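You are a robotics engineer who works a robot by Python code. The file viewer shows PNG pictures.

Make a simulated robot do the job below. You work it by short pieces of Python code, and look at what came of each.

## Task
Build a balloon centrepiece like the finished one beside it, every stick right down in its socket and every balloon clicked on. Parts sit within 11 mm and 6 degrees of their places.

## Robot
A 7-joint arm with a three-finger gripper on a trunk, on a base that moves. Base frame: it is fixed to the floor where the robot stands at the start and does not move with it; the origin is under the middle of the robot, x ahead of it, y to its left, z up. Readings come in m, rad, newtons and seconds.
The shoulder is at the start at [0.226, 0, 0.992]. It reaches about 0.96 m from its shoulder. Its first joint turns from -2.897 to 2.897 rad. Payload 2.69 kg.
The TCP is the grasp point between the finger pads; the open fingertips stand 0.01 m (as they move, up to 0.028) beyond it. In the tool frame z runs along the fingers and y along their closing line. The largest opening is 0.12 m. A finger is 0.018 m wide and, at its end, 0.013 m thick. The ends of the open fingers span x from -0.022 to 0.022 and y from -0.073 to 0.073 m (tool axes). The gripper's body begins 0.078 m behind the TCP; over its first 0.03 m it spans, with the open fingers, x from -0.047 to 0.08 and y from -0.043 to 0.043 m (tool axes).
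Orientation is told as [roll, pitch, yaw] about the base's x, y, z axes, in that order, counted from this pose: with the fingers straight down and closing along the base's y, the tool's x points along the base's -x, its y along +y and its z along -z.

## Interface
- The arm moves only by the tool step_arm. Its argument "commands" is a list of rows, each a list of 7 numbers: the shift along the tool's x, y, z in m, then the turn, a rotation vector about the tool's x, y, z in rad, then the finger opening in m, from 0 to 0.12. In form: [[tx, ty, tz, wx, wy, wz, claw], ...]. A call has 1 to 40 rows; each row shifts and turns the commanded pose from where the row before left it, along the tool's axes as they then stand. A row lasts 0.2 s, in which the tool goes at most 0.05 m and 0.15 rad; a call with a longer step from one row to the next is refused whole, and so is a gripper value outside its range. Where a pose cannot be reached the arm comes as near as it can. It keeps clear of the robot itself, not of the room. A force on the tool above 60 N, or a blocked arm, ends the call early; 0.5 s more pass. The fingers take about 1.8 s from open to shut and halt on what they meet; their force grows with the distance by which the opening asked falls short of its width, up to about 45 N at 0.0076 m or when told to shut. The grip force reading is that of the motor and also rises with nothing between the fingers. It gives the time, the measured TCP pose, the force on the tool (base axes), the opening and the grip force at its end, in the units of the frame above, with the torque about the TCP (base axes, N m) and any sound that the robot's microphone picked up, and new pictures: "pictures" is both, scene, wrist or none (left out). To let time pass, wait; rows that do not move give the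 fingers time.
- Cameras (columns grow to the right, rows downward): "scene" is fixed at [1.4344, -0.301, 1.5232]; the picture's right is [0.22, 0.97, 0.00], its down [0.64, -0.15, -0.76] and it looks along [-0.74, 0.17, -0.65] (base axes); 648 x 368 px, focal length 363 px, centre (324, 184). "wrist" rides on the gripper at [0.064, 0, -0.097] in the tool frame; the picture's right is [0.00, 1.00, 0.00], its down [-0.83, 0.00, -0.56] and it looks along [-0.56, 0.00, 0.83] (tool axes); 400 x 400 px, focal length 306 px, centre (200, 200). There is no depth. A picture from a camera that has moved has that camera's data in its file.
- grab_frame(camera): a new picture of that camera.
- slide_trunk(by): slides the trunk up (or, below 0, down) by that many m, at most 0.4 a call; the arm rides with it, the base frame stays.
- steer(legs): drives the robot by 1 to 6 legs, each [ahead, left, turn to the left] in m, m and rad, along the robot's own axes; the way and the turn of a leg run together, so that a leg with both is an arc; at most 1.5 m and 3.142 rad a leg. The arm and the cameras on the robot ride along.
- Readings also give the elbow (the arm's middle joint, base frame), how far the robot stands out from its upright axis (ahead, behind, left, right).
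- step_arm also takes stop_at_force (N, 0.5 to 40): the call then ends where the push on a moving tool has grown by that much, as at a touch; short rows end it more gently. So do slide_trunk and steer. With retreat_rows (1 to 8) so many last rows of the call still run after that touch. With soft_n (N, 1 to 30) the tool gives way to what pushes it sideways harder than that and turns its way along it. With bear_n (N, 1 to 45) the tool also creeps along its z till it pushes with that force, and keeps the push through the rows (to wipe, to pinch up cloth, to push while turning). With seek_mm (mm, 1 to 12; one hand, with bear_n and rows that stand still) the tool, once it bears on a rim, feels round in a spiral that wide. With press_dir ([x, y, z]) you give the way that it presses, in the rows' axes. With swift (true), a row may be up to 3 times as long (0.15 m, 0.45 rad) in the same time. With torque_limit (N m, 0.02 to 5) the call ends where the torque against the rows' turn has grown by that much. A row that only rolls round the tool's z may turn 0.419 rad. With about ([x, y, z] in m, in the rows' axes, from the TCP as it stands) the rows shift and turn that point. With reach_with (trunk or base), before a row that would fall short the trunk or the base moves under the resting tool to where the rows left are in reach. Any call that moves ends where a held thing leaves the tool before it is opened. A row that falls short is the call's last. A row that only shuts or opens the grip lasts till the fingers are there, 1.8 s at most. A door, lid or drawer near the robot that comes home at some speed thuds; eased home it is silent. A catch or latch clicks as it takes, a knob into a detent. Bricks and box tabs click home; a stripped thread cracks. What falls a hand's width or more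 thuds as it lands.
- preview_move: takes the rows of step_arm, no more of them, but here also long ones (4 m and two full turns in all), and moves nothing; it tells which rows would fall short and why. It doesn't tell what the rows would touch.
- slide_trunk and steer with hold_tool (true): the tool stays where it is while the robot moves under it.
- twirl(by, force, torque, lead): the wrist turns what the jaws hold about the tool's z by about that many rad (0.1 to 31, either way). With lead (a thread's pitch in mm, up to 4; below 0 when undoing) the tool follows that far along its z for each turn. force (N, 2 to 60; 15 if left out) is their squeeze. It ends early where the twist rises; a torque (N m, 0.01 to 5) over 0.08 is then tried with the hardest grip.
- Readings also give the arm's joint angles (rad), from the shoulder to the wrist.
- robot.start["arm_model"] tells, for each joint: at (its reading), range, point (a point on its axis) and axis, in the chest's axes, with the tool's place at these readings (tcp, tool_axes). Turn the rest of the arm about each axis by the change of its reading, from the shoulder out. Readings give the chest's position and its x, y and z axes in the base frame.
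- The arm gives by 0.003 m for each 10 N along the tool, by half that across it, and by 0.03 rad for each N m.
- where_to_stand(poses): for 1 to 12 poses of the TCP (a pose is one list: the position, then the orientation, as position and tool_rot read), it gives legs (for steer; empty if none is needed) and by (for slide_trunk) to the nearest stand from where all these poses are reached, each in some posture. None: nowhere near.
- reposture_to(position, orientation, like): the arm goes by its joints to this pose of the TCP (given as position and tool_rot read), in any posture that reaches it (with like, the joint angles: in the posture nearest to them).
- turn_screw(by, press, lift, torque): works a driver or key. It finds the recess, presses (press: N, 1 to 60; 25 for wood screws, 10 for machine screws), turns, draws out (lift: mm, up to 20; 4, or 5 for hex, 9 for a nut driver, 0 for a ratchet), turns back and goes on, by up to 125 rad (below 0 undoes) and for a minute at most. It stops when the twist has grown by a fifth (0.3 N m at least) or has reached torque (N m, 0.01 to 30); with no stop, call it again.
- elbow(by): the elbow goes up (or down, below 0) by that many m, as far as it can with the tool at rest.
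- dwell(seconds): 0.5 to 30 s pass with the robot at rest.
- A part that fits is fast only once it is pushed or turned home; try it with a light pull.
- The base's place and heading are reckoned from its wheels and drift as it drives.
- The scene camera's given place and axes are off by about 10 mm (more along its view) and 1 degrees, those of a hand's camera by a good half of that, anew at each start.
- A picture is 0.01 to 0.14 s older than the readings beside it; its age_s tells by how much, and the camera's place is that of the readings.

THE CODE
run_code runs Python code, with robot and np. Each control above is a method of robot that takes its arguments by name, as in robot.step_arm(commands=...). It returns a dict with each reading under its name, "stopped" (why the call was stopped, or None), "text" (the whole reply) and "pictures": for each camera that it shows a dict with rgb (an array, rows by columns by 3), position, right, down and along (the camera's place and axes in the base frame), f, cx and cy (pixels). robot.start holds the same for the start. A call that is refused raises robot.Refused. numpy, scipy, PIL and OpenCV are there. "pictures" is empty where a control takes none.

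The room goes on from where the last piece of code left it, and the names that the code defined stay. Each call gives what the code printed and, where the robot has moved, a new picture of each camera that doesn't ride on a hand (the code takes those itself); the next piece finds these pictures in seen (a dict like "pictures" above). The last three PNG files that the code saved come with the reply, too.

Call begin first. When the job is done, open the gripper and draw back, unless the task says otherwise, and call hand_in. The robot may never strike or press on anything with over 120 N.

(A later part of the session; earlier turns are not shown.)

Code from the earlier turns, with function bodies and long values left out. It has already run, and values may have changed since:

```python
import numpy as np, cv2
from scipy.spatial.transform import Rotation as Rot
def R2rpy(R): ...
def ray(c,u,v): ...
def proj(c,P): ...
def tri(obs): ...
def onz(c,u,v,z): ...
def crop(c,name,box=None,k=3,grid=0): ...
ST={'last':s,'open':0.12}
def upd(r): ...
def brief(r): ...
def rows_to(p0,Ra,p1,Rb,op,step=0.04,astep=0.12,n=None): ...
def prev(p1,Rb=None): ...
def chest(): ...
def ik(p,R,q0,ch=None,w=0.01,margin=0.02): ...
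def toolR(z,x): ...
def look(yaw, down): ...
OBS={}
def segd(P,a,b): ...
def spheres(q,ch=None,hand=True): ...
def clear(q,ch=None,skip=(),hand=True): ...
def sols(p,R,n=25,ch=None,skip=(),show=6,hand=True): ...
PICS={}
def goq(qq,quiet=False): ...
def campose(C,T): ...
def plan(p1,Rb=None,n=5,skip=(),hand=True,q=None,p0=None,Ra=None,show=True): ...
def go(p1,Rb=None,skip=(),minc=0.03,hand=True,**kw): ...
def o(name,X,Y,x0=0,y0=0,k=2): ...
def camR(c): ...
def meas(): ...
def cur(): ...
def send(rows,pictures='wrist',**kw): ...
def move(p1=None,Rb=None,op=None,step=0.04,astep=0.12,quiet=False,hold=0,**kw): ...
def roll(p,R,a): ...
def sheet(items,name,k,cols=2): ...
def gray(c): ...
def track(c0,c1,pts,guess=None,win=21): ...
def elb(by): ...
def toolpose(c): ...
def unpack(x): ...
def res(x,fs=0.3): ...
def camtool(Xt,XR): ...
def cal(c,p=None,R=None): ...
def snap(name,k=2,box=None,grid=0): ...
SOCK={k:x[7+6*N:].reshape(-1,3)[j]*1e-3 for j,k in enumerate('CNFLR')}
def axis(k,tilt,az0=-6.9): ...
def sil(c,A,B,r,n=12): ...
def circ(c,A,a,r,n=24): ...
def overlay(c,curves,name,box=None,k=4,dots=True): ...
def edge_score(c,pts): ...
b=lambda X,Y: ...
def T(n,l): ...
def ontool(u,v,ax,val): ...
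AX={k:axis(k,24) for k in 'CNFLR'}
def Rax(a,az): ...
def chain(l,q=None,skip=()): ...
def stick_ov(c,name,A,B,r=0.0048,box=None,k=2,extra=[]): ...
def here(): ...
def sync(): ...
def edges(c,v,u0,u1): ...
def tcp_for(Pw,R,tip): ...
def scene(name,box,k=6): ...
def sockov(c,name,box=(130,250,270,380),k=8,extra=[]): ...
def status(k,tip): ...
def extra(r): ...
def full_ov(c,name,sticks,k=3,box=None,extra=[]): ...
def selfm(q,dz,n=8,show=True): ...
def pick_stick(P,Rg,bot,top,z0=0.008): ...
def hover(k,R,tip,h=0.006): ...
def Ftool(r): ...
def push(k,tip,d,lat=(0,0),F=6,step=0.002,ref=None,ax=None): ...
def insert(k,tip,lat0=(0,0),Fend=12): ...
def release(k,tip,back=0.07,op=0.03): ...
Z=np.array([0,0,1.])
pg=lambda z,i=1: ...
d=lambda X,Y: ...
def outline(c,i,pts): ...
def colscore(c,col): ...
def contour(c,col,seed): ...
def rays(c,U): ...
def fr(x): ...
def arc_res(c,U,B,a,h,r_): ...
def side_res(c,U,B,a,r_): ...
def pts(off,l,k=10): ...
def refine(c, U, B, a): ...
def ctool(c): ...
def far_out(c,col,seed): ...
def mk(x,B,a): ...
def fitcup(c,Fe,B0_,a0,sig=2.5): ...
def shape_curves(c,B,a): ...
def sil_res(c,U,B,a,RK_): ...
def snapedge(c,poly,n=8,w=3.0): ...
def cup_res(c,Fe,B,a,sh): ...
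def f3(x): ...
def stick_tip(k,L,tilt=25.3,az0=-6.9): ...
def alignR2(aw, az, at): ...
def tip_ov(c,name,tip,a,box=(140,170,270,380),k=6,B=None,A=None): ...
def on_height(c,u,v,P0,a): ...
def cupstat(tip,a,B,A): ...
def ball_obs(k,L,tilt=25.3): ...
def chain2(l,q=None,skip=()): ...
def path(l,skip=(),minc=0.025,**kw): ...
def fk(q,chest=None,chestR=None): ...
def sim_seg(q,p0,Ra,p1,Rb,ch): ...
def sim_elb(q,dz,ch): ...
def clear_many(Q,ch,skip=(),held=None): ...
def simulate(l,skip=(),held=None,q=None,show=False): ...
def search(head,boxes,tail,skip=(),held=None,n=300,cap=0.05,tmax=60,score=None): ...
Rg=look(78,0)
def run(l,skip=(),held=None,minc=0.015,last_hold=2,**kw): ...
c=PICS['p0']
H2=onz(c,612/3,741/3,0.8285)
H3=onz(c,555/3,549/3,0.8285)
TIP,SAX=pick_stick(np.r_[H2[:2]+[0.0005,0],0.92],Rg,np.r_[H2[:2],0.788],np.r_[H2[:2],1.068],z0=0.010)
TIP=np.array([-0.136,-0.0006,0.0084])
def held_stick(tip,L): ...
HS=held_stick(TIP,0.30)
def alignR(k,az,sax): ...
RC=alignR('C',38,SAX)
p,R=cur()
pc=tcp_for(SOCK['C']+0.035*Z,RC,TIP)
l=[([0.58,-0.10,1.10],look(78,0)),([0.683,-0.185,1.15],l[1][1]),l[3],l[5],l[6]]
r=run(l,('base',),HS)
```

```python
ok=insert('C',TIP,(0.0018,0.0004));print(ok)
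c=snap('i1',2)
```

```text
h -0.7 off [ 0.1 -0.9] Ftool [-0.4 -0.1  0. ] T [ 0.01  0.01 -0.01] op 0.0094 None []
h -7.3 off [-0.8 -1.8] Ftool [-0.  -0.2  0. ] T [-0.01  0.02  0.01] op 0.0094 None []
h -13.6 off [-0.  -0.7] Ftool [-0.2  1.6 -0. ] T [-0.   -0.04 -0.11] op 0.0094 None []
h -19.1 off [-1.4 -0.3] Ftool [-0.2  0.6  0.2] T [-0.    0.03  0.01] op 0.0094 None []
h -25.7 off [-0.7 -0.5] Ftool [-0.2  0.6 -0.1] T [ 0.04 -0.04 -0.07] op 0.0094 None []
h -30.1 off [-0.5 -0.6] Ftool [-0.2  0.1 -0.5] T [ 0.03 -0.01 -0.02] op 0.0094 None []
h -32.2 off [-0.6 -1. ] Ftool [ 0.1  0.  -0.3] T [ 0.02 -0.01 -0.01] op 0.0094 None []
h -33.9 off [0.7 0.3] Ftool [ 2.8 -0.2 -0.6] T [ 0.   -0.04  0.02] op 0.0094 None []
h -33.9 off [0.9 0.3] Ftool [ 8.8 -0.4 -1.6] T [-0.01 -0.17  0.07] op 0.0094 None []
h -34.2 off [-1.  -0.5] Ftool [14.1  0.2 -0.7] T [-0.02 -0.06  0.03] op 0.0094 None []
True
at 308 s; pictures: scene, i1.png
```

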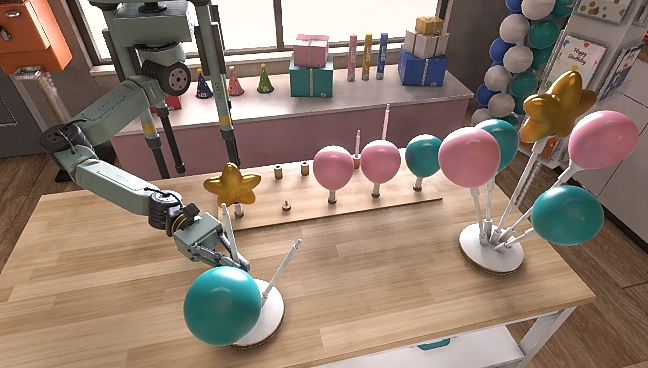

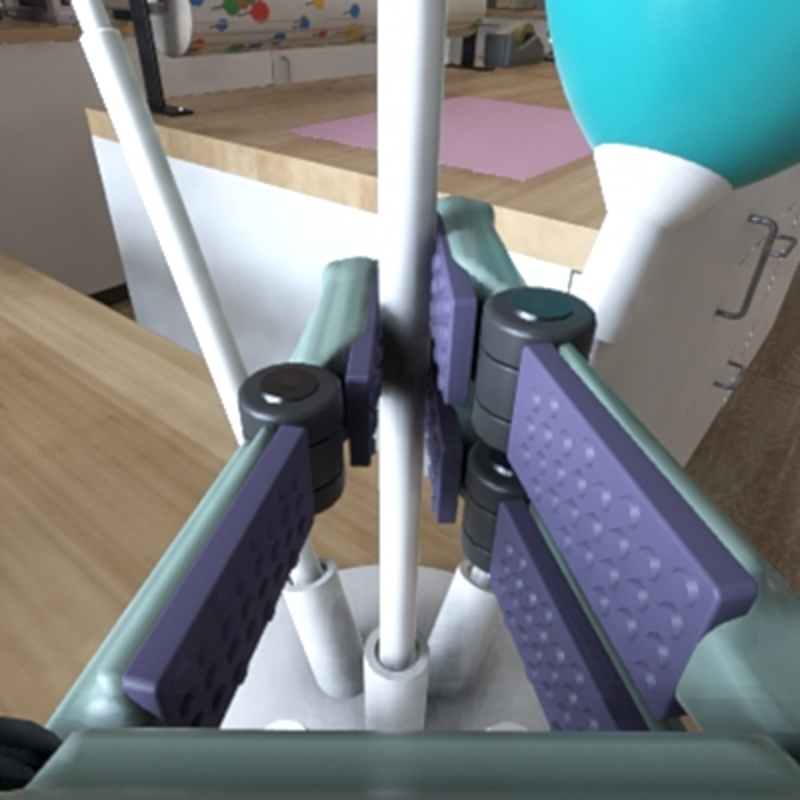

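```python
release('C',TIP,0.07)
OBS['C']=(SOCK['C'],SOCK['C']+0.267*Z,0.012)
c=snap('f3',0);full_ov(c,'a.png',{'L':0.165,'F':0.086,'C':0.246})
Rg=look(66,0);P=np.r_[H3[:2],0.889]
p,R=cur()
l=search([(p-0.02*R[:,2]+[0,0,0.1],R),0.15],[([0.72,-0.35,1.07,35,-5],[0.85,-0.2,1.14,65,10])],[([0.58,-0.09,1.06],look(72,0)),([0.545,-0.04,0.97],look(68,0)),(P-0.055*Rg[:,2],Rg),(P-0.008*Rg[:,2],Rg),(P+[0,0,0.06],Rg)],skip=('s3','h3','h2'),n=100)
```

```text
h -33.5 off [-0.9 -1.6] Ftool [ 2.2 -0.2  0.4] T [ 0.02  0.09 -0.02] op 0.0094 None []
t 314.4 p [0.9466, -0.4172, 0.9513] rot [1.406, 1.567, -1.069] F [0.7, 0.3, -0.2] T [0.0, -0.03, 0.04] op 0.0298 g 0.0 
   q [0.984, 1.445, -1.693, 1.864, -0.511, -0.223, -1.215] elb [0.5064, -0.8135, 0.9857] trunk [-0.613, 0.0] stop None {}
   err mm/mrad [array([-0.6,  0.7, -1.5]), array([-1.8, -3.7,  3.4]), array([ 0.2,  2.3, -0.9])]
tried 100 score 0.025778049735669807
   [ 0.931 -0.43   1.053] [ 1.04  1.72 -1.62  1.94 -0.32 -0.23 -1.12] elb [ 0.49 -0.83  1.09] margin 0.45 (np.float64(0.038690494421968855), 'C')
   0.15 [ 1.    1.98 -1.82  1.94 -0.85 -0.39 -0.37] elb [ 0.49 -0.8   1.17] margin 0.18 (np.float64(0.05618889913300529), 'C')
   [ 0.844 -0.346  1.138] [ 1.02  1.78 -1.36  1.96 -1.    0.24 -0.3 ] elb [ 0.49 -0.82  1.12] margin 0.18 (np.float64(0.058047348801912854), 'C')
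   0.12 [ 1.05  2.   -1.5   1.96  0.25  0.15 -1.41] elb [ 0.47 -0.8   1.19] margin 0.17 (np.float64(0.12367021095501847), 'C')
   [ 0.58 -0.09  1.06] [ 0.43  1.69 -1.53  2.44  0.03 -0.73 -1.47] elb [ 0.62 -0.66  1.08] margin 0.13 (np.float64(0.08842613052143924), 'b0t')
   [ 0.545 -0.04   0.97 ] [ 0.17  1.49 -1.75  2.38 -0.23 -1.02 -1.49] elb [ 0.64 -0.57  1.  ] margin 0.13 (np.float64(0.07113457476232204), 'b0t')
   [ 0.54  -0.028  0.889] [ 0.12  1.33 -1.92  2.28 -0.47 -1.06 -1.46] elb [ 0.63 -0.55  0.94] margin 0.19 (np.float64(0.026389340375796863), 'h1')
   [0.559 0.015 0.889] [ 0.03  1.33 -1.86  2.14 -0.43 -1.   -1.45] elb [ 0.63 -0.52  0.94] margin 0.33 (np.float64(0.02418848440757225), 'b0')
   [0.562 0.022 0.949] [ 0.01  1.44 -1.75  2.18 -0.25 -1.02 -1.49] elb [ 0.64 -0.51  0.98] margin 0.39 (np.float64(0.024435656007611342), 'b0')
at 314 s; pictures: scene, a.png
```

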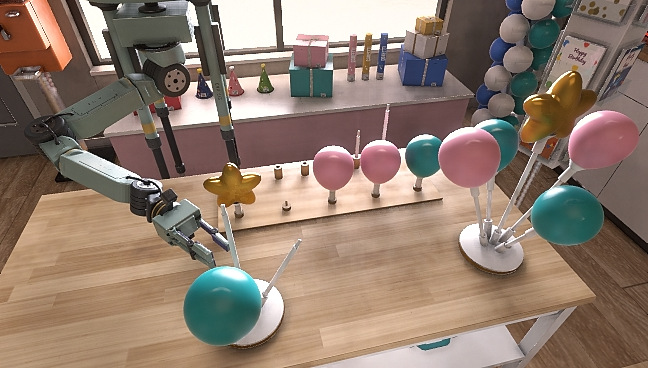

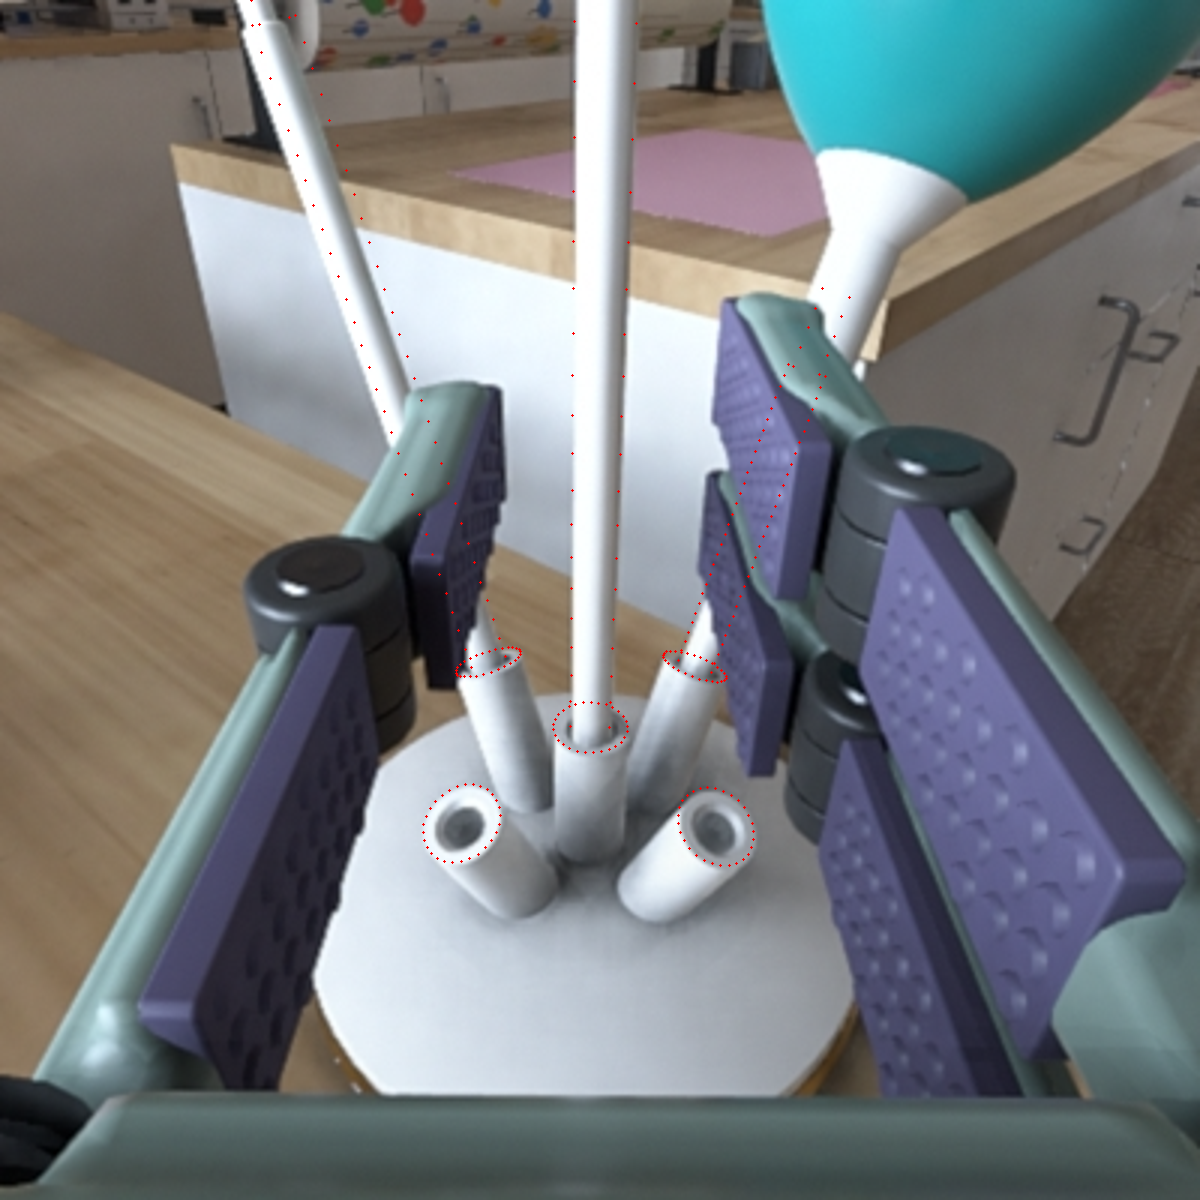

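```python
l2=[l[0],0.15,([0.80,-0.30,1.11],look(42,0)),0.15,([0.58,-0.09,1.06],look(72,0)),0.12,([0.545,-0.04,0.97],look(68,0)),(P-0.055*Rg[:,2],Rg)]
cl,m,q,A=simulate(l2+[(P-0.008*Rg[:,2],Rg)],('s3','h3','h2'),show=True)
if cl>0.02 and m>0.05:
    r=run(l2,('s3','h3','h2'))
    c=snap('p0',0);stick_ov(c,'a.png',np.r_[H3[:2],0.8285],np.r_[H3[:2],0.909],r=0.005,k=3,extra=[circ(c,H3,Z,0.013,40)]);
```

```text
[ 0.931 -0.43   1.053] [ 1.04  1.72 -1.62  1.94 -0.32 -0.23 -1.12] elb [ 0.49 -0.83  1.09] margin 0.45 (np.float64(0.038690494421968855), 'C')
   0.15 [ 1.    1.98 -1.82  1.94 -0.85 -0.39 -0.37] elb [ 0.49 -0.8   1.17] margin 0.18 (np.float64(0.05618889913300529), 'C')
   [ 0.8  -0.3   1.11] [ 0.94  2.4  -1.72  2.3  -0.38 -0.68 -0.46] elb [ 0.45 -0.72  1.3 ] margin -0.23 (np.float64(0.05813327527070848), 'C')
   0.15 [ 0.94  2.4  -1.72  2.3  -0.38 -0.68 -0.46] elb [ 0.45 -0.72  1.3 ] margin -0.23 (np.float64(0.08581371997575374), 'b0t')
   [ 0.58 -0.09  1.06] [ 0.37  2.32 -1.8   2.44 -0.37 -0.85 -0.58] elb [ 0.55 -0.6   1.27] margin -0.23 (np.float64(0.07623726036703052), 'b0t')
   0.12 [ 0.37  2.32 -1.8   2.44 -0.37 -0.85 -0.58] elb [ 0.55 -0.6   1.27] margin -0.15 (np.float64(0.10430647031493939), 'b2')
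   [ 0.545 -0.04   0.97 ] [-0.04  2.1  -2.07  2.38 -0.29 -1.19 -0.79] elb [ 0.6  -0.49  1.2 ] margin -0.14 (np.float64(0.0894826211997495), 'b2')
   [ 0.54  -0.028  0.889] [-0.18  1.89 -2.24  2.28 -0.4  -1.34 -0.84] elb [ 0.62 -0.45  1.13] margin 0.10 (np.float64(0.0263894037851376), 'h1')
   [0.559 0.015 0.889] [-0.24  1.87 -2.21  2.14 -0.36 -1.25 -0.83] elb [ 0.62 -0.43  1.12] margin 0.28 (np.float64(0.028454433722670133), 'h1')
at 314 s; pictures: none, as the robot has not moved
```

```python
def sim_seg(q,p0,Ra,p1,Rb,ch):
    rv=Rot.from_matrix(Ra.T@Rb).as_rotvec();n=int(max(2,np.linalg.norm(p1-p0)/0.012,np.linalg.norm(rv)/0.04));Q=[]
    Rs=Ra@Rot.from_rotvec(np.linspace(0,1,n+1)[1:,None]*rv).as_matrix()
    for i in range(n+1):
        j=min(i,n-1);p=p0+(p1-p0)*(j+1)/n;t,TR,P,A=fk(q,*ch);E=Rs[j]@TR.T
        e=np.r_[p-t,0.5*(E[2,1]-E[1,2]),0.5*(E[0,2]-E[2,0]),0.5*(E[1,0]-E[0,1])];J=np.r_[np.cross(A,t-P).T,A.T]
        Jp=J.T@np.linalg.inv(J@J.T+1e-6*np.eye(6));q=q+Jp@e
        if q[1]>1.97:
            nv=(np.eye(7)-Jp@J)[:,1];q=q-nv*min((q[1]-1.97)*0.6/max(nv[1],0.03),0.15/max(np.linalg.norm(nv),1e-3))
        Q.append(q)
    return Q
cl,m,q,A=simulate(l2+[(P-0.008*Rg[:,2],Rg)],('s3','h3','h2'),show=True)
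if cl>0.02 and m>0.05:
    r=run(l2,('s3','h3','h2'))
    c=snap('p0',0);stick_ov(c,'a.png',np.r_[H3[:2],0.8285],np.r_[H3[:2],0.909],r=0.005,k=3,extra=[circ(c,H3,Z,0.013,40)]);
```

```text
[ 0.931 -0.43   1.053] [ 1.04  1.72 -1.62  1.94 -0.32 -0.23 -1.12] elb [ 0.49 -0.83  1.09] margin 0.45 (np.float64(0.038690494421968966), 'C')
   0.15 [ 1.    1.98 -1.82  1.94 -0.85 -0.39 -0.37] elb [ 0.49 -0.8   1.17] margin 0.18 (np.float64(0.05618889913300536), 'C')
   [ 0.8  -0.3   1.11] [ 0.96  1.97 -1.51  2.3   0.   -0.6  -1.16] elb [ 0.5  -0.79  1.18] margin 0.18 (np.float64(0.05813290479047907), 'C')
   0.15 [ 0.96  2.   -1.52  2.3  -0.02 -0.6  -1.13] elb [ 0.49 -0.79  1.19] margin 0.17 (np.float64(0.08580739225307524), 'b0t')
   [ 0.58 -0.09  1.06] [ 0.43  1.89 -1.6   2.44 -0.11 -0.74 -1.18] elb [ 0.61 -0.65  1.15] margin 0.11 (np.float64(0.07624274450440185), 'b0t')
   0.12 [ 0.43  1.99 -1.64  2.44 -0.19 -0.76 -1.03] elb [ 0.6  -0.64  1.18] margin 0.13 (np.float64(0.10430648106683532), 'b2')
   [ 0.545 -0.04   0.97 ] [ 0.09  1.81 -1.89  2.38 -0.28 -1.1  -1.13] elb [ 0.64 -0.54  1.11] margin 0.13 (np.float64(0.0895865055641783), 'b2')
   [ 0.54  -0.028  0.889] [-0.02  1.64 -2.07  2.28 -0.45 -1.21 -1.13] elb [ 0.64 -0.5   1.04] margin 0.19 (np.float64(0.02638938077645306), 'h1')
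   [0.559 0.015 0.889] [-0.09  1.63 -2.03  2.14 -0.42 -1.14 -1.11] elb [ 0.64 -0.48  1.04] margin 0.33 (np.float64(0.028470258065523515), 'h1')
0 cl 0.039 [1.042, 1.719, -1.627, 1.953, -0.325, -0.239, -1.121] elb [0.489, -0.8257, 1.0886] None []
elbow [0.935, 2.15, -1.97, 1.951, -0.948, -0.536, -0.141] [0.4914, -0.7682, 1.2211] None
2 cl 0.059 [0.969, 2.157, -1.602, 2.316, -0.192, -0.63, -0.838] elb [0.4782, -0.7628, 1.2338] None []
elbow [0.97, 2.155, -1.602, 2.314, -0.195, -0.627, -0.836] [0.4772, -0.7655, 1.2309] None
4 cl 0.076 [0.415, 1.855, -1.599, 2.442, -0.079, -0.761, -1.241] elb [0.6119, -0.6494, 1.1374] None []
elbow [0.386, 2.157, -1.723, 2.442, -0.272, -0.812, -0.815] [0.5762, -0.6228, 1.2326] None
6 cl 0.090 [0.066, 1.805, -1.922, 2.372, -0.295, -1.117, -1.121] elb [0.639, -0.5304, 1.1084] None []
7 cl 0.026 [-0.035, 1.621, -2.079, 2.276, -0.464, -1.223, -1.136] elb [0.6392, -0.4983, 1.0388] None []
at 325 s; pictures: scene, a.png
```

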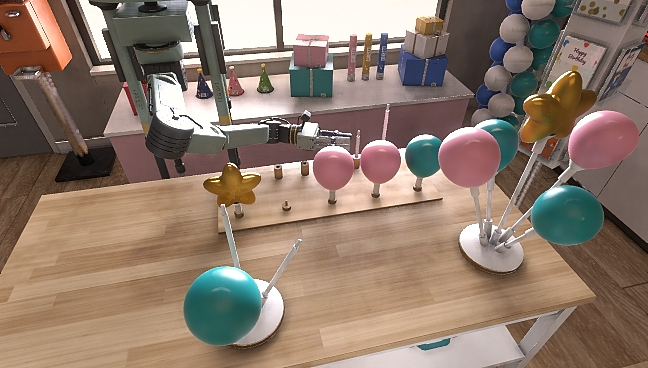

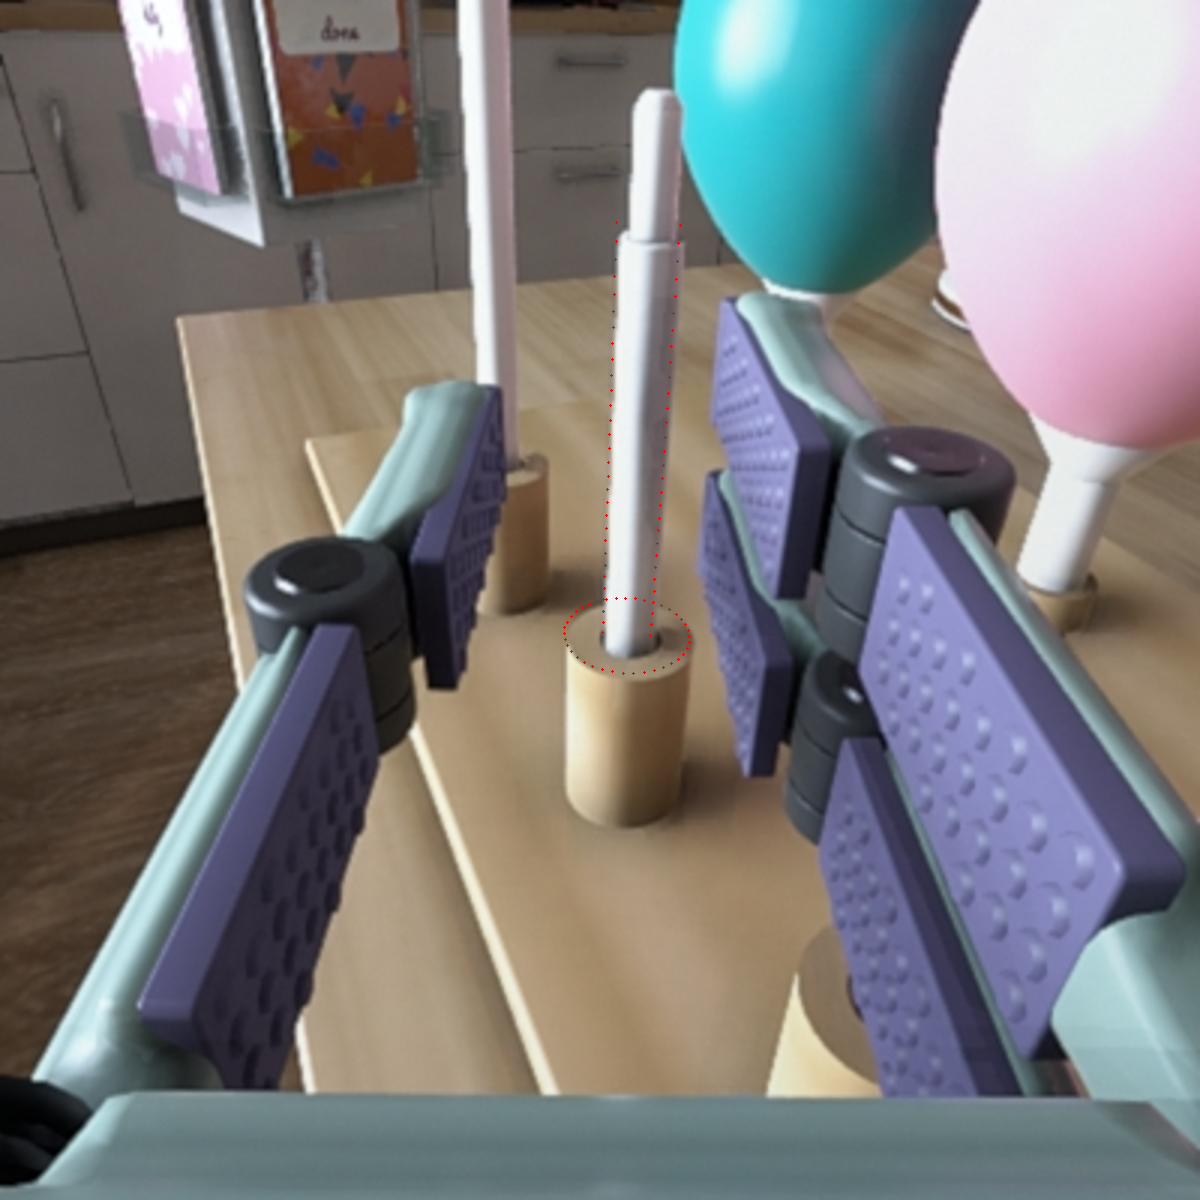

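```python
c=PICS['p0'];H3=onz(c,629/3,639/3,0.828);print(H3,c['tp'])
TIP,SAX=pick_stick(np.r_[H3[:2]+[0.0004,0],0.889],Rg,np.r_[H3[:2],0.788],np.r_[H3[:2],0.908],z0=0.008)
```

```text
[0.5624 0.0212 0.828 ] [ 0.5348 -0.0256  0.8837]
stick in tool [-0.0016 -0.0011  0.0059]
0.009 33.8 [-0.2, 0.2, 0.3]
bottom [-0.1026 -0.0012  0.0061] top [ 0.0174 -0.0014  0.0057]
t 332.9 p [0.5609, 0.0127, 0.9495] rot [-0.165, 1.566, -2.152] F [-0.7, 0.2, 0.2] T [-0.02, 0.01, -0.01] op 0.009 g 33.9 
   q [-0.054, 1.744, -1.925, 2.201, -0.271, -1.105, -1.136] elb [0.6401, -0.4842, 1.0865] trunk [-0.613, 0.0] stop None {}
   err mm/mrad [array([ 2.3, -1.6,  0.5]), array([-4. ,  2.6,  2.7]), array([ 2.7, -0.1, -0. ])]
at 333 s; pictures: scene, a.png, b.png
```

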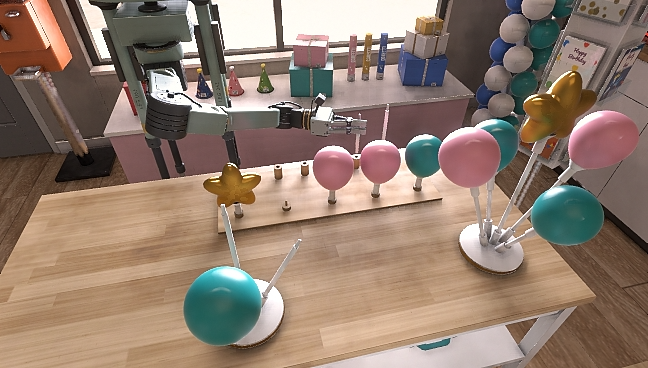

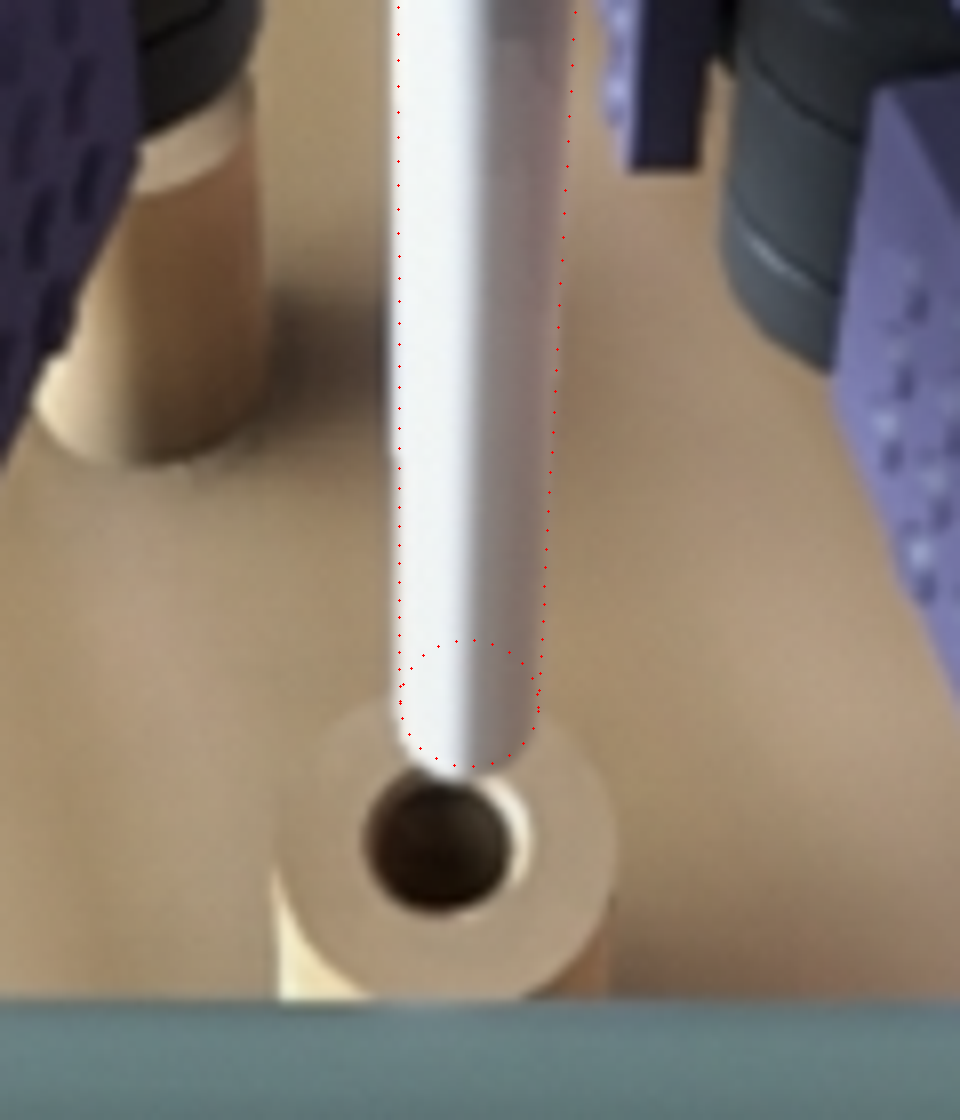

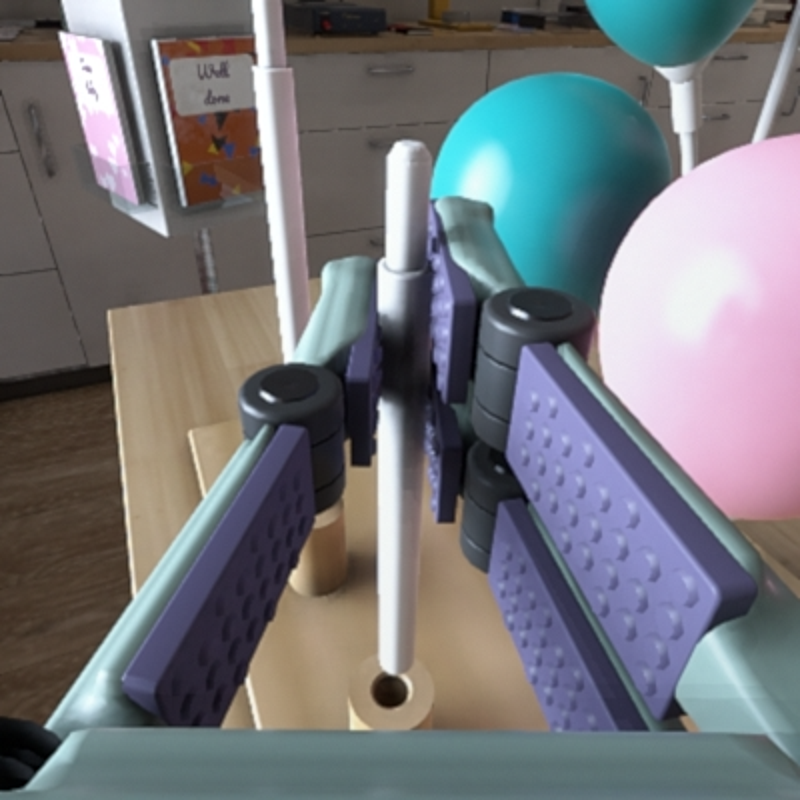

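```python
del OBS['s3']
TIP=np.array([-0.1028,-0.0006,0.0051]);HS=held_stick(TIP,0.14)
RN=alignR('N',74,SAX);p,R=cur()
pn=tcp_for(SOCK['N']+0.03*AX['N'],RN,TIP);print(pn,RN[:,2])
l=search([(p+[0.0,-0.02,0.06],R),([0.585,-0.05,1.11],look(68,0))],[([0.66,-0.3,1.11,45,-5],[0.78,-0.15,1.16,75,10]),([0.80,-0.5,1.03,45,-5],[0.9,-0.36,1.14,80,10])],[(pn+0.02*AX['N']-0.03*RN[:,2],RN),(pn,RN),(pn-0.065*AX['N'],RN)],skip=('base','h3'),held=HS,n=400)
```

```text
[ 0.9112 -0.3609  0.968 ] [0.2761 0.9587 0.0676]
tried 400 score 0.029546525545236256
   [ 0.559 -0.006  1.009] [ 0.03  1.87 -1.8   2.29 -0.12 -1.08 -1.15] elb [ 0.63 -0.51  1.14] margin 0.28 (np.float64(0.06491481669562939), 's4')
   [ 0.585 -0.05   1.11 ] [ 0.3   1.98 -1.51  2.33  0.12 -0.82 -1.25] elb [ 0.61 -0.61  1.18] margin 0.18 (np.float64(0.0861894836112108), 's4')
   [ 0.726 -0.223  1.133] [ 0.88  1.89 -1.41  2.3   0.07 -0.36 -1.28] elb [ 0.52 -0.78  1.16] margin 0.19 (np.float64(0.05597604835446692), 'b2')
   [ 0.859 -0.363  1.092] [ 0.95  1.62 -1.48  1.72 -0.06  0.58 -1.42] elb [ 0.52 -0.81  1.06] margin 0.28 (np.float64(0.09208172920895283), 'b0t')
   [ 0.895 -0.389  0.984] [ 0.92  1.3  -1.48  1.58 -0.28  0.67 -1.92] elb [ 0.52 -0.79  0.94] margin 0.57 (np.float64(0.0546308742435439), 'C')
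   [ 0.911 -0.361  0.968] [ 0.84  1.27 -1.48  1.52 -0.29  0.66 -1.95] elb [ 0.54 -0.77  0.94] margin 0.87 (np.float64(0.0353733145968738), 'C')
   [ 0.937 -0.364  0.909] [ 0.76  1.19 -1.47  1.34 -0.3   0.76 -2.05] elb [ 0.55 -0.75  0.91] margin 0.91 (np.float64(0.021105706959254667), 'C')
at 333 s; pictures: none, as the robot has not moved
```

```python
l2=l[:5]+[0.08,l[5]]
cl,m,q,A=simulate(l2+[l[6]],('base','h3'),HS,show=True)
if cl>0.018 and m>0.1:
    r=run(l2,('base','h3'),HS)
    if r: hover('N',RN,TIP)
```

```text
[ 0.559 -0.006  1.009] [ 0.03  1.87 -1.8   2.29 -0.12 -1.08 -1.15] elb [ 0.63 -0.51  1.14] margin 0.28 (np.float64(0.06491481669562939), 's4')
   [ 0.585 -0.05   1.11 ] [ 0.3   1.98 -1.51  2.33  0.12 -0.82 -1.25] elb [ 0.61 -0.61  1.18] margin 0.18 (np.float64(0.0861894836112108), 's4')
   [ 0.726 -0.223  1.133] [ 0.88  1.89 -1.41  2.3   0.07 -0.36 -1.28] elb [ 0.52 -0.78  1.16] margin 0.19 (np.float64(0.05597604835446692), 'b2')
   [ 0.859 -0.363  1.092] [ 0.95  1.62 -1.48  1.72 -0.06  0.58 -1.42] elb [ 0.52 -0.81  1.06] margin 0.28 (np.float64(0.09208172920895283), 'b0t')
   [ 0.895 -0.389  0.984] [ 0.92  1.3  -1.48  1.58 -0.28  0.67 -1.92] elb [ 0.52 -0.79  0.94] margin 0.57 (np.float64(0.0546308742435439), 'C')
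   0.08 [ 0.91  1.56 -1.73  1.58  0.3   0.68 -2.33] elb [ 0.53 -0.8   1.03] margin 0.61 (np.float64(0.05457496598418107), 'C')
   [ 0.911 -0.361  0.968] [ 0.83  1.52 -1.74  1.52  0.3   0.66 -2.35] elb [ 0.55 -0.78  1.01] margin 0.62 (np.float64(0.03537331070156749), 'C')
   [ 0.937 -0.364  0.909] [ 0.75  1.43 -1.78  1.34  0.27  0.75 -2.41] elb [ 0.56 -0.76  0.98] margin 0.60 (np.float64(0.02110572061357145), 'C')
0 cl 0.065 [0.033, 1.862, -1.798, 2.288, -0.12, -1.072, -1.162] elb [0.6334, -0.5187, 1.1351] None []
1 cl 0.086 [0.3, 1.894, -1.477, 2.325, 0.162, -0.82, -1.365] elb [0.6161, -0.6075, 1.1555] None []
2 cl 0.057 [0.874, 1.862, -1.393, 2.295, 0.173, -0.361, -1.393] elb [0.5257, -0.7795, 1.1486] None []
3 cl 0.092 [0.946, 1.67, -1.522, 1.695, 0.049, 0.59, -1.501] elb [0.5164, -0.8065, 1.0749] None []
4 cl 0.055 [0.92, 1.356, -1.525, 1.562, -0.166, 0.675, -1.988] elb [0.5211, -0.7942, 0.9618] None []
elbow [0.897, 1.609, -1.785, 1.562, 0.408, 0.707, -2.393] [0.5324, -0.7993, 1.0484] None
6 cl 0.035 [0.817, 1.602, -1.799, 1.508, 0.442, 0.688, -2.424] elb [0.5486, -0.779, 1.0329] None []
t 343.2 p [0.9211, -0.3592, 0.9454] rot [1.732, 1.151, -0.131] F [-0.6, 0.7, -1.0] T [0.05, 0.01, -0.02] op 0.0093 g 33.6 
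   q [0.791, 1.557, -1.81, 1.463, 0.414, 0.702, -2.445] elb [0.5568, -0.7671, 1.0139] trunk [-0.606, 0.008] stop None {}
   err mm/mrad [array([ 0.2,  2.9, -0.7]), array([-2.6, -1.1,  1.9]), array([0.4, 2.9, 0.5])]
tip above mouth 5.9 mm, off (tool y,z) [-0.3  2.6] axis err mrad [0.  1.8 1.7]
at 343 s; pictures: scene, i0.png, a.png, sc.png
```

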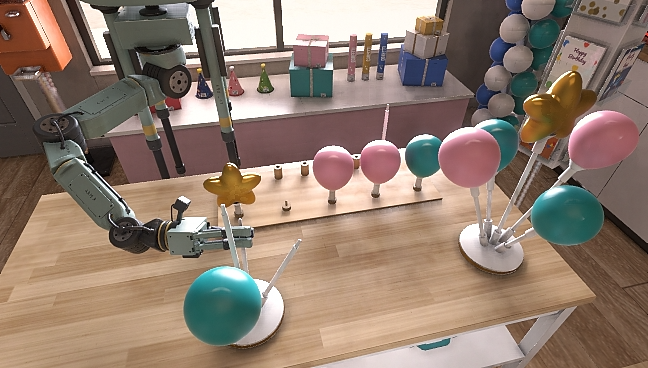

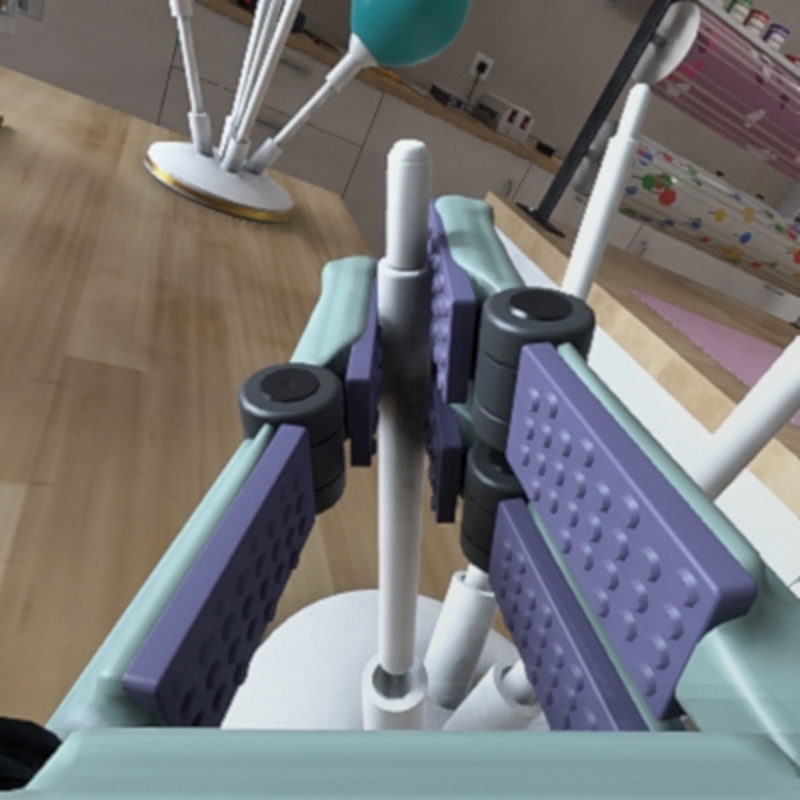

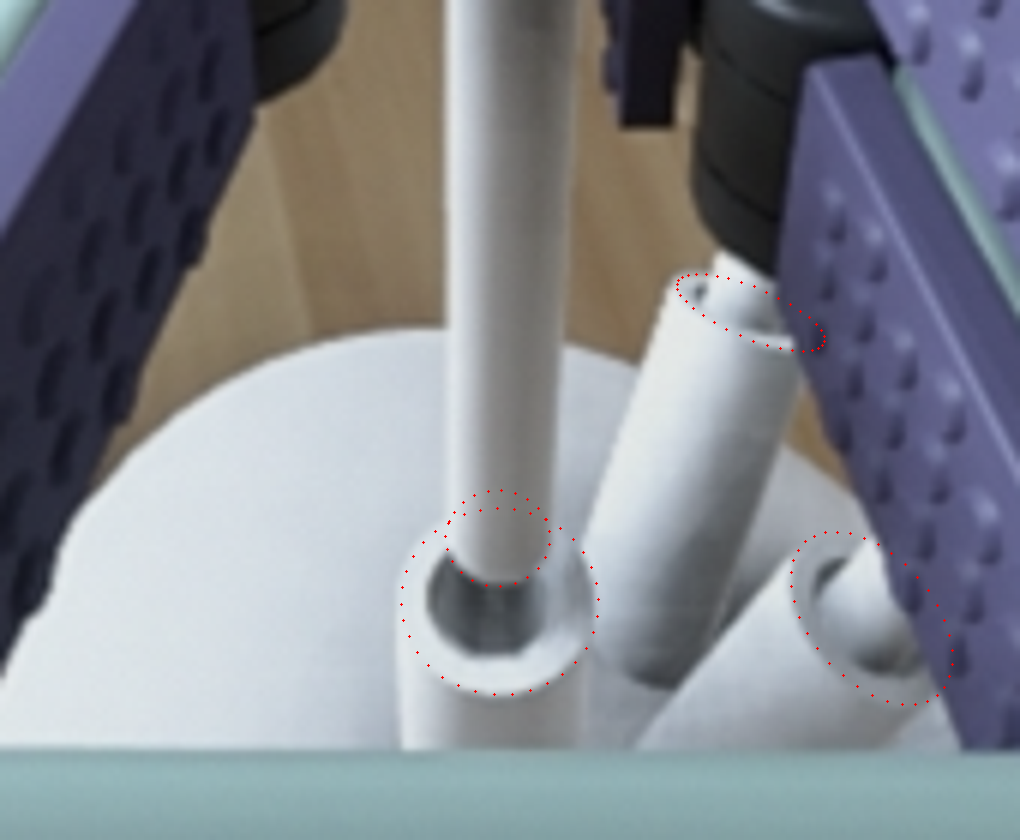

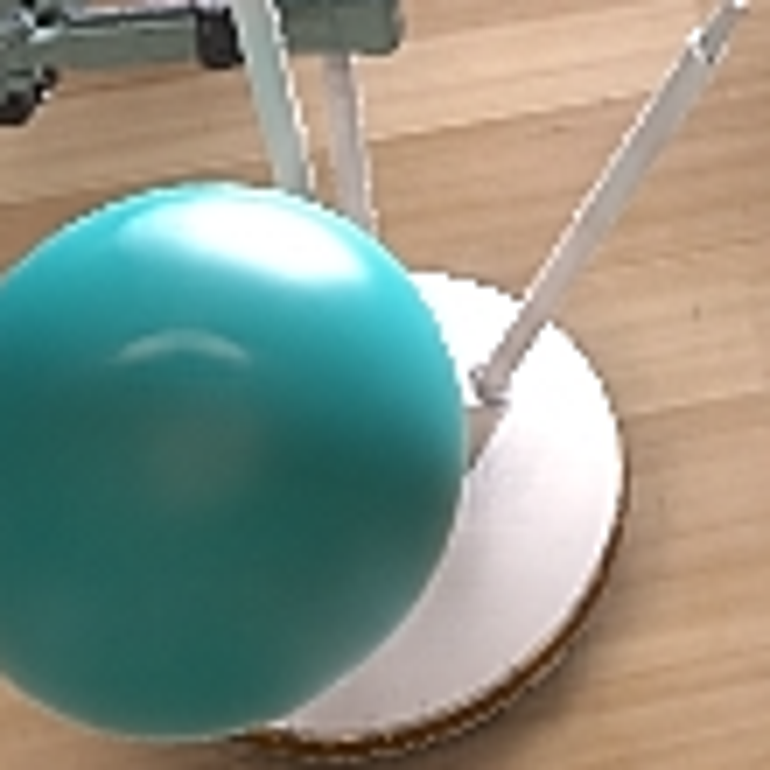

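```python
r,h=push('N',TIP,0.002,(-0.0002,-0.0027))
p,R=here();dd=p+R@TIP-SOCK['N'];off=R.T@(dd-(dd@AX['N'])*AX['N'])
ok=insert('N',TIP,(-0.0004-off[1]*0.7,-off[2]*0.7));print(ok)
c=snap('i1',2)
```

```text
h 3.5 off [-1.2 -0.6] Ftool [-0.2 -0.2 -0. ] T [-0.02 -0.   -0.02] op 0.0093 None []
h -1.1 off [-0.4 -0.5] Ftool [ 2.6 -1.6 -1.1] T [ 0.03 -0.06  0.12] op 0.0093 None []
h -6.9 off [-0.3 -0.4] Ftool [ 0.4 -1.8 -0.4] T [-0.01 -0.01  0.22] op 0.0093 None []
h -12.9 off [-0.9 -0.4] Ftool [-0.  -1.   0.3] T [-0.02  0.03  0.09] op 0.0093 None []
h -18.8 off [-1.3 -1.1] Ftool [-0.1 -0.9  0.4] T [-0.04 -0.    0.05] op 0.0093 None []
h -26.2 off [-1.4 -0.7] Ftool [-0.1 -0.7  0.5] T [0.04 0.06 0.02] op 0.0093 None []
h -29.6 off [-1.5 -0.5] Ftool [-0.1 -0.9 -0.2] T [ 0.   -0.04  0.04] op 0.0093 None []
h -33.9 off [-0.3 -0.5] Ftool [ 0.6 -0.5 -0.1] T [-0.01  0.01  0.06] op 0.0093 None []
h -33.7 off [-0.6 -0.8] Ftool [ 6.7 -1.2 -0.7] T [ 0.03 -0.07  0.13] op 0.0093 None []
h -33.8 off [-0.9 -0.5] Ftool [11.8 -0.5 -1.1] T [ 0.04 -0.04  0.04] op 0.0093 None []
h -33.3 off [-0.6  0.1] Ftool [ 5.8 -1.6 -0.4] T [ 0.   -0.1   0.15] op 0.0093 stopped in row 3: the force on the tool changed by as much as was asked; the commanded pose now lies on the row's line, as far along as the tool got ["stopped in row 3: the force on the tool changed by as much as was asked; the commanded pose now lies on the row's line, as far along as the tool got"]
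True
at 360 s; pictures: scene, i1.png
```

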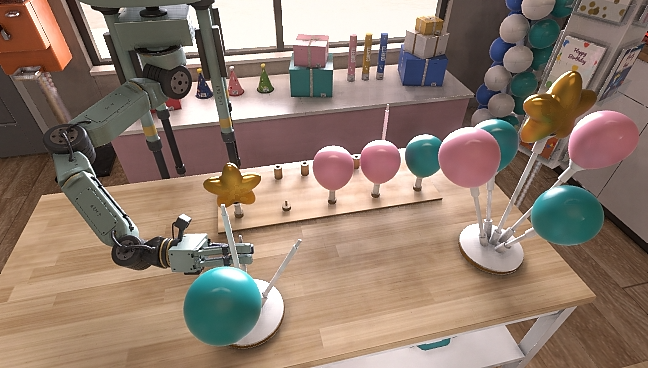

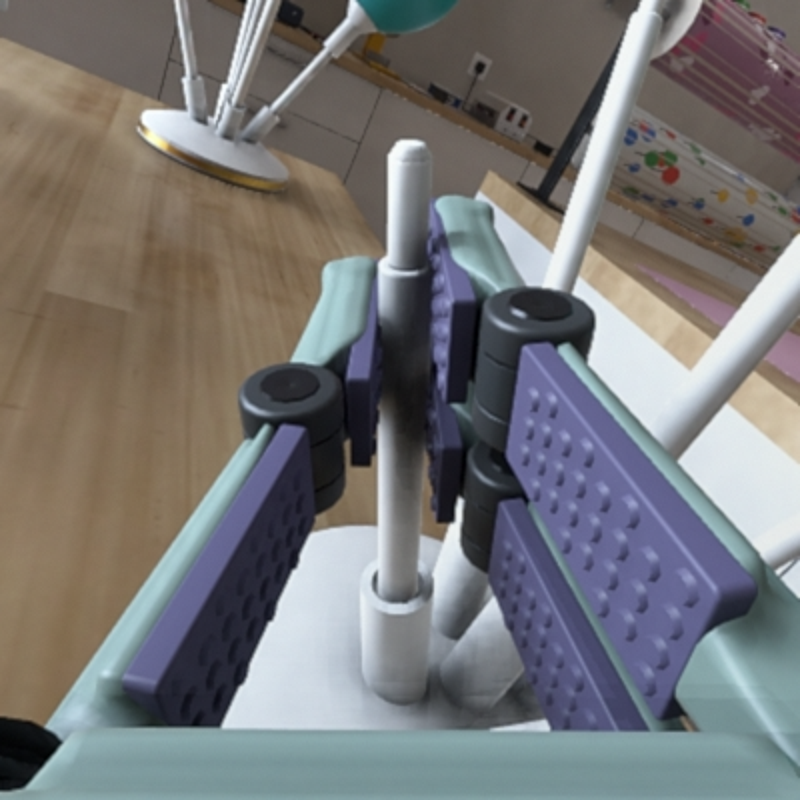

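```python
def release(k,tip,back=0.07,op=0.03):
    f=Ftool(ST['last'])[0]
    if f>3: push(k,tip,-(f-2)/1700,F=25)
    r=move(op=op,hold=2,quiet=True)
    p,R=cur();r=move(p-back*R[:,2],R,step=0.02,hold=2,stop_at_force=5);return r
release('N',TIP,0.07)
OBS['N']=(SOCK['N'],SOCK['N']+0.106*AX['N'],0.008)
c=snap('f4',0);full_ov(c,'a.png',{'L':0.165,'F':0.086,'C':0.246,'N':0.086})
H4=np.array([0.5634,0.1075,0.828]);Rg=look(64,0);P=np.r_[H4[:2],0.92]
p,R=cur()
l=search([(p+[-0.02,0,0.1],look(70,0))],[([0.78,-0.48,1.07,25,-5],[0.88,-0.35,1.14,60,10]),([0.68,-0.3,1.08,35,-5],[0.8,-0.15,1.14,65,10])],[([0.57,-0.02,1.07],look(68,0)),0.08,(P-0.06*Rg[:,2],Rg),(P-0.008*Rg[:,2],Rg),(P+[0,0,0.06],Rg)],skip=('s4','h4'),n=300,score=lambda q:0.02*q[1])
```

```text
h -33.0 off [-0.5  0.4] Ftool [ 2.6 -1.5 -0.8] T [-0.03 -0.07  0.14] op 0.0093 None []
t 366.4 p [0.915, -0.4304, 0.9029] rot [1.759, 1.148, -0.103] F [-0.2, -1.0, 0.5] T [-0.02, 0.03, 0.02] op 0.0297 g 0.1 
   q [0.881, 1.496, -1.857, 1.391, 0.351, 0.864, -2.456] elb [0.5339, -0.7904, 0.99] trunk [-0.602, 0.011] stop None {}
   err mm/mrad [array([-0.3,  1.3, -3.1]), array([-1. ,  4.7,  2.2]), array([-0.9,  0.6, -2.6])]
tried 300 score 0.07247285165062078
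   [ 0.895 -0.432  1.006] [ 0.98  1.79 -1.84  1.63  0.56  0.7  -2.01] elb [ 0.5  -0.81  1.1 ] margin 0.37 (np.float64(0.03765213035476981), 'N')
   [ 0.832 -0.356  1.125] [ 1.05  1.71 -1.31  2.19  0.7  -0.45 -2.02] elb [ 0.49 -0.83  1.09] margin 0.34 (np.float64(0.066337542012021), 'N')
   [ 0.769 -0.213  1.101] [ 0.68  1.63 -1.32  2.27  0.48 -0.83 -1.86] elb [ 0.58 -0.74  1.06] margin 0.30 (np.float64(0.09482770360471224), 'b0t')
   0.22 [ 0.74  1.98 -1.47  2.27  0.3  -0.69 -1.39] elb [ 0.55 -0.73  1.17] margin 0.18 (np.float64(0.0990596947315334), 'b0t')
   [ 0.57 -0.02  1.07] [ 0.17  1.85 -1.57  2.3   0.08 -0.92 -1.34] elb [ 0.63 -0.56  1.13] margin 0.19 (np.float64(0.08715793571317018), 'b2')
   0.08 [ 0.16  2.   -1.63  2.3   0.03 -0.92 -1.16] elb [ 0.61 -0.56  1.18] margin 0.17 (np.float64(0.12082342387037215), 'b2')
   [0.537 0.054 0.92 ] [-0.22  1.69 -1.95  2.1  -0.24 -1.21 -1.16] elb [ 0.63 -0.43  1.06] margin 0.19 (np.float64(0.03774450722087137), 'b0t')
   [0.56 0.1  0.92] [-0.29  1.67 -1.93  1.93 -0.23 -1.11 -1.15] elb [ 0.62 -0.4   1.05] margin 0.48 (np.float64(0.03008735013609566), 'b0t')
   [0.563 0.108 0.98 ] [-0.28  1.78 -1.85  1.93 -0.09 -1.06 -1.19] elb [ 0.62 -0.41  1.09] margin 0.39 (np.float64(0.03685425835205157), 'b0t')
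at 366 s; pictures: scene, a.png
```

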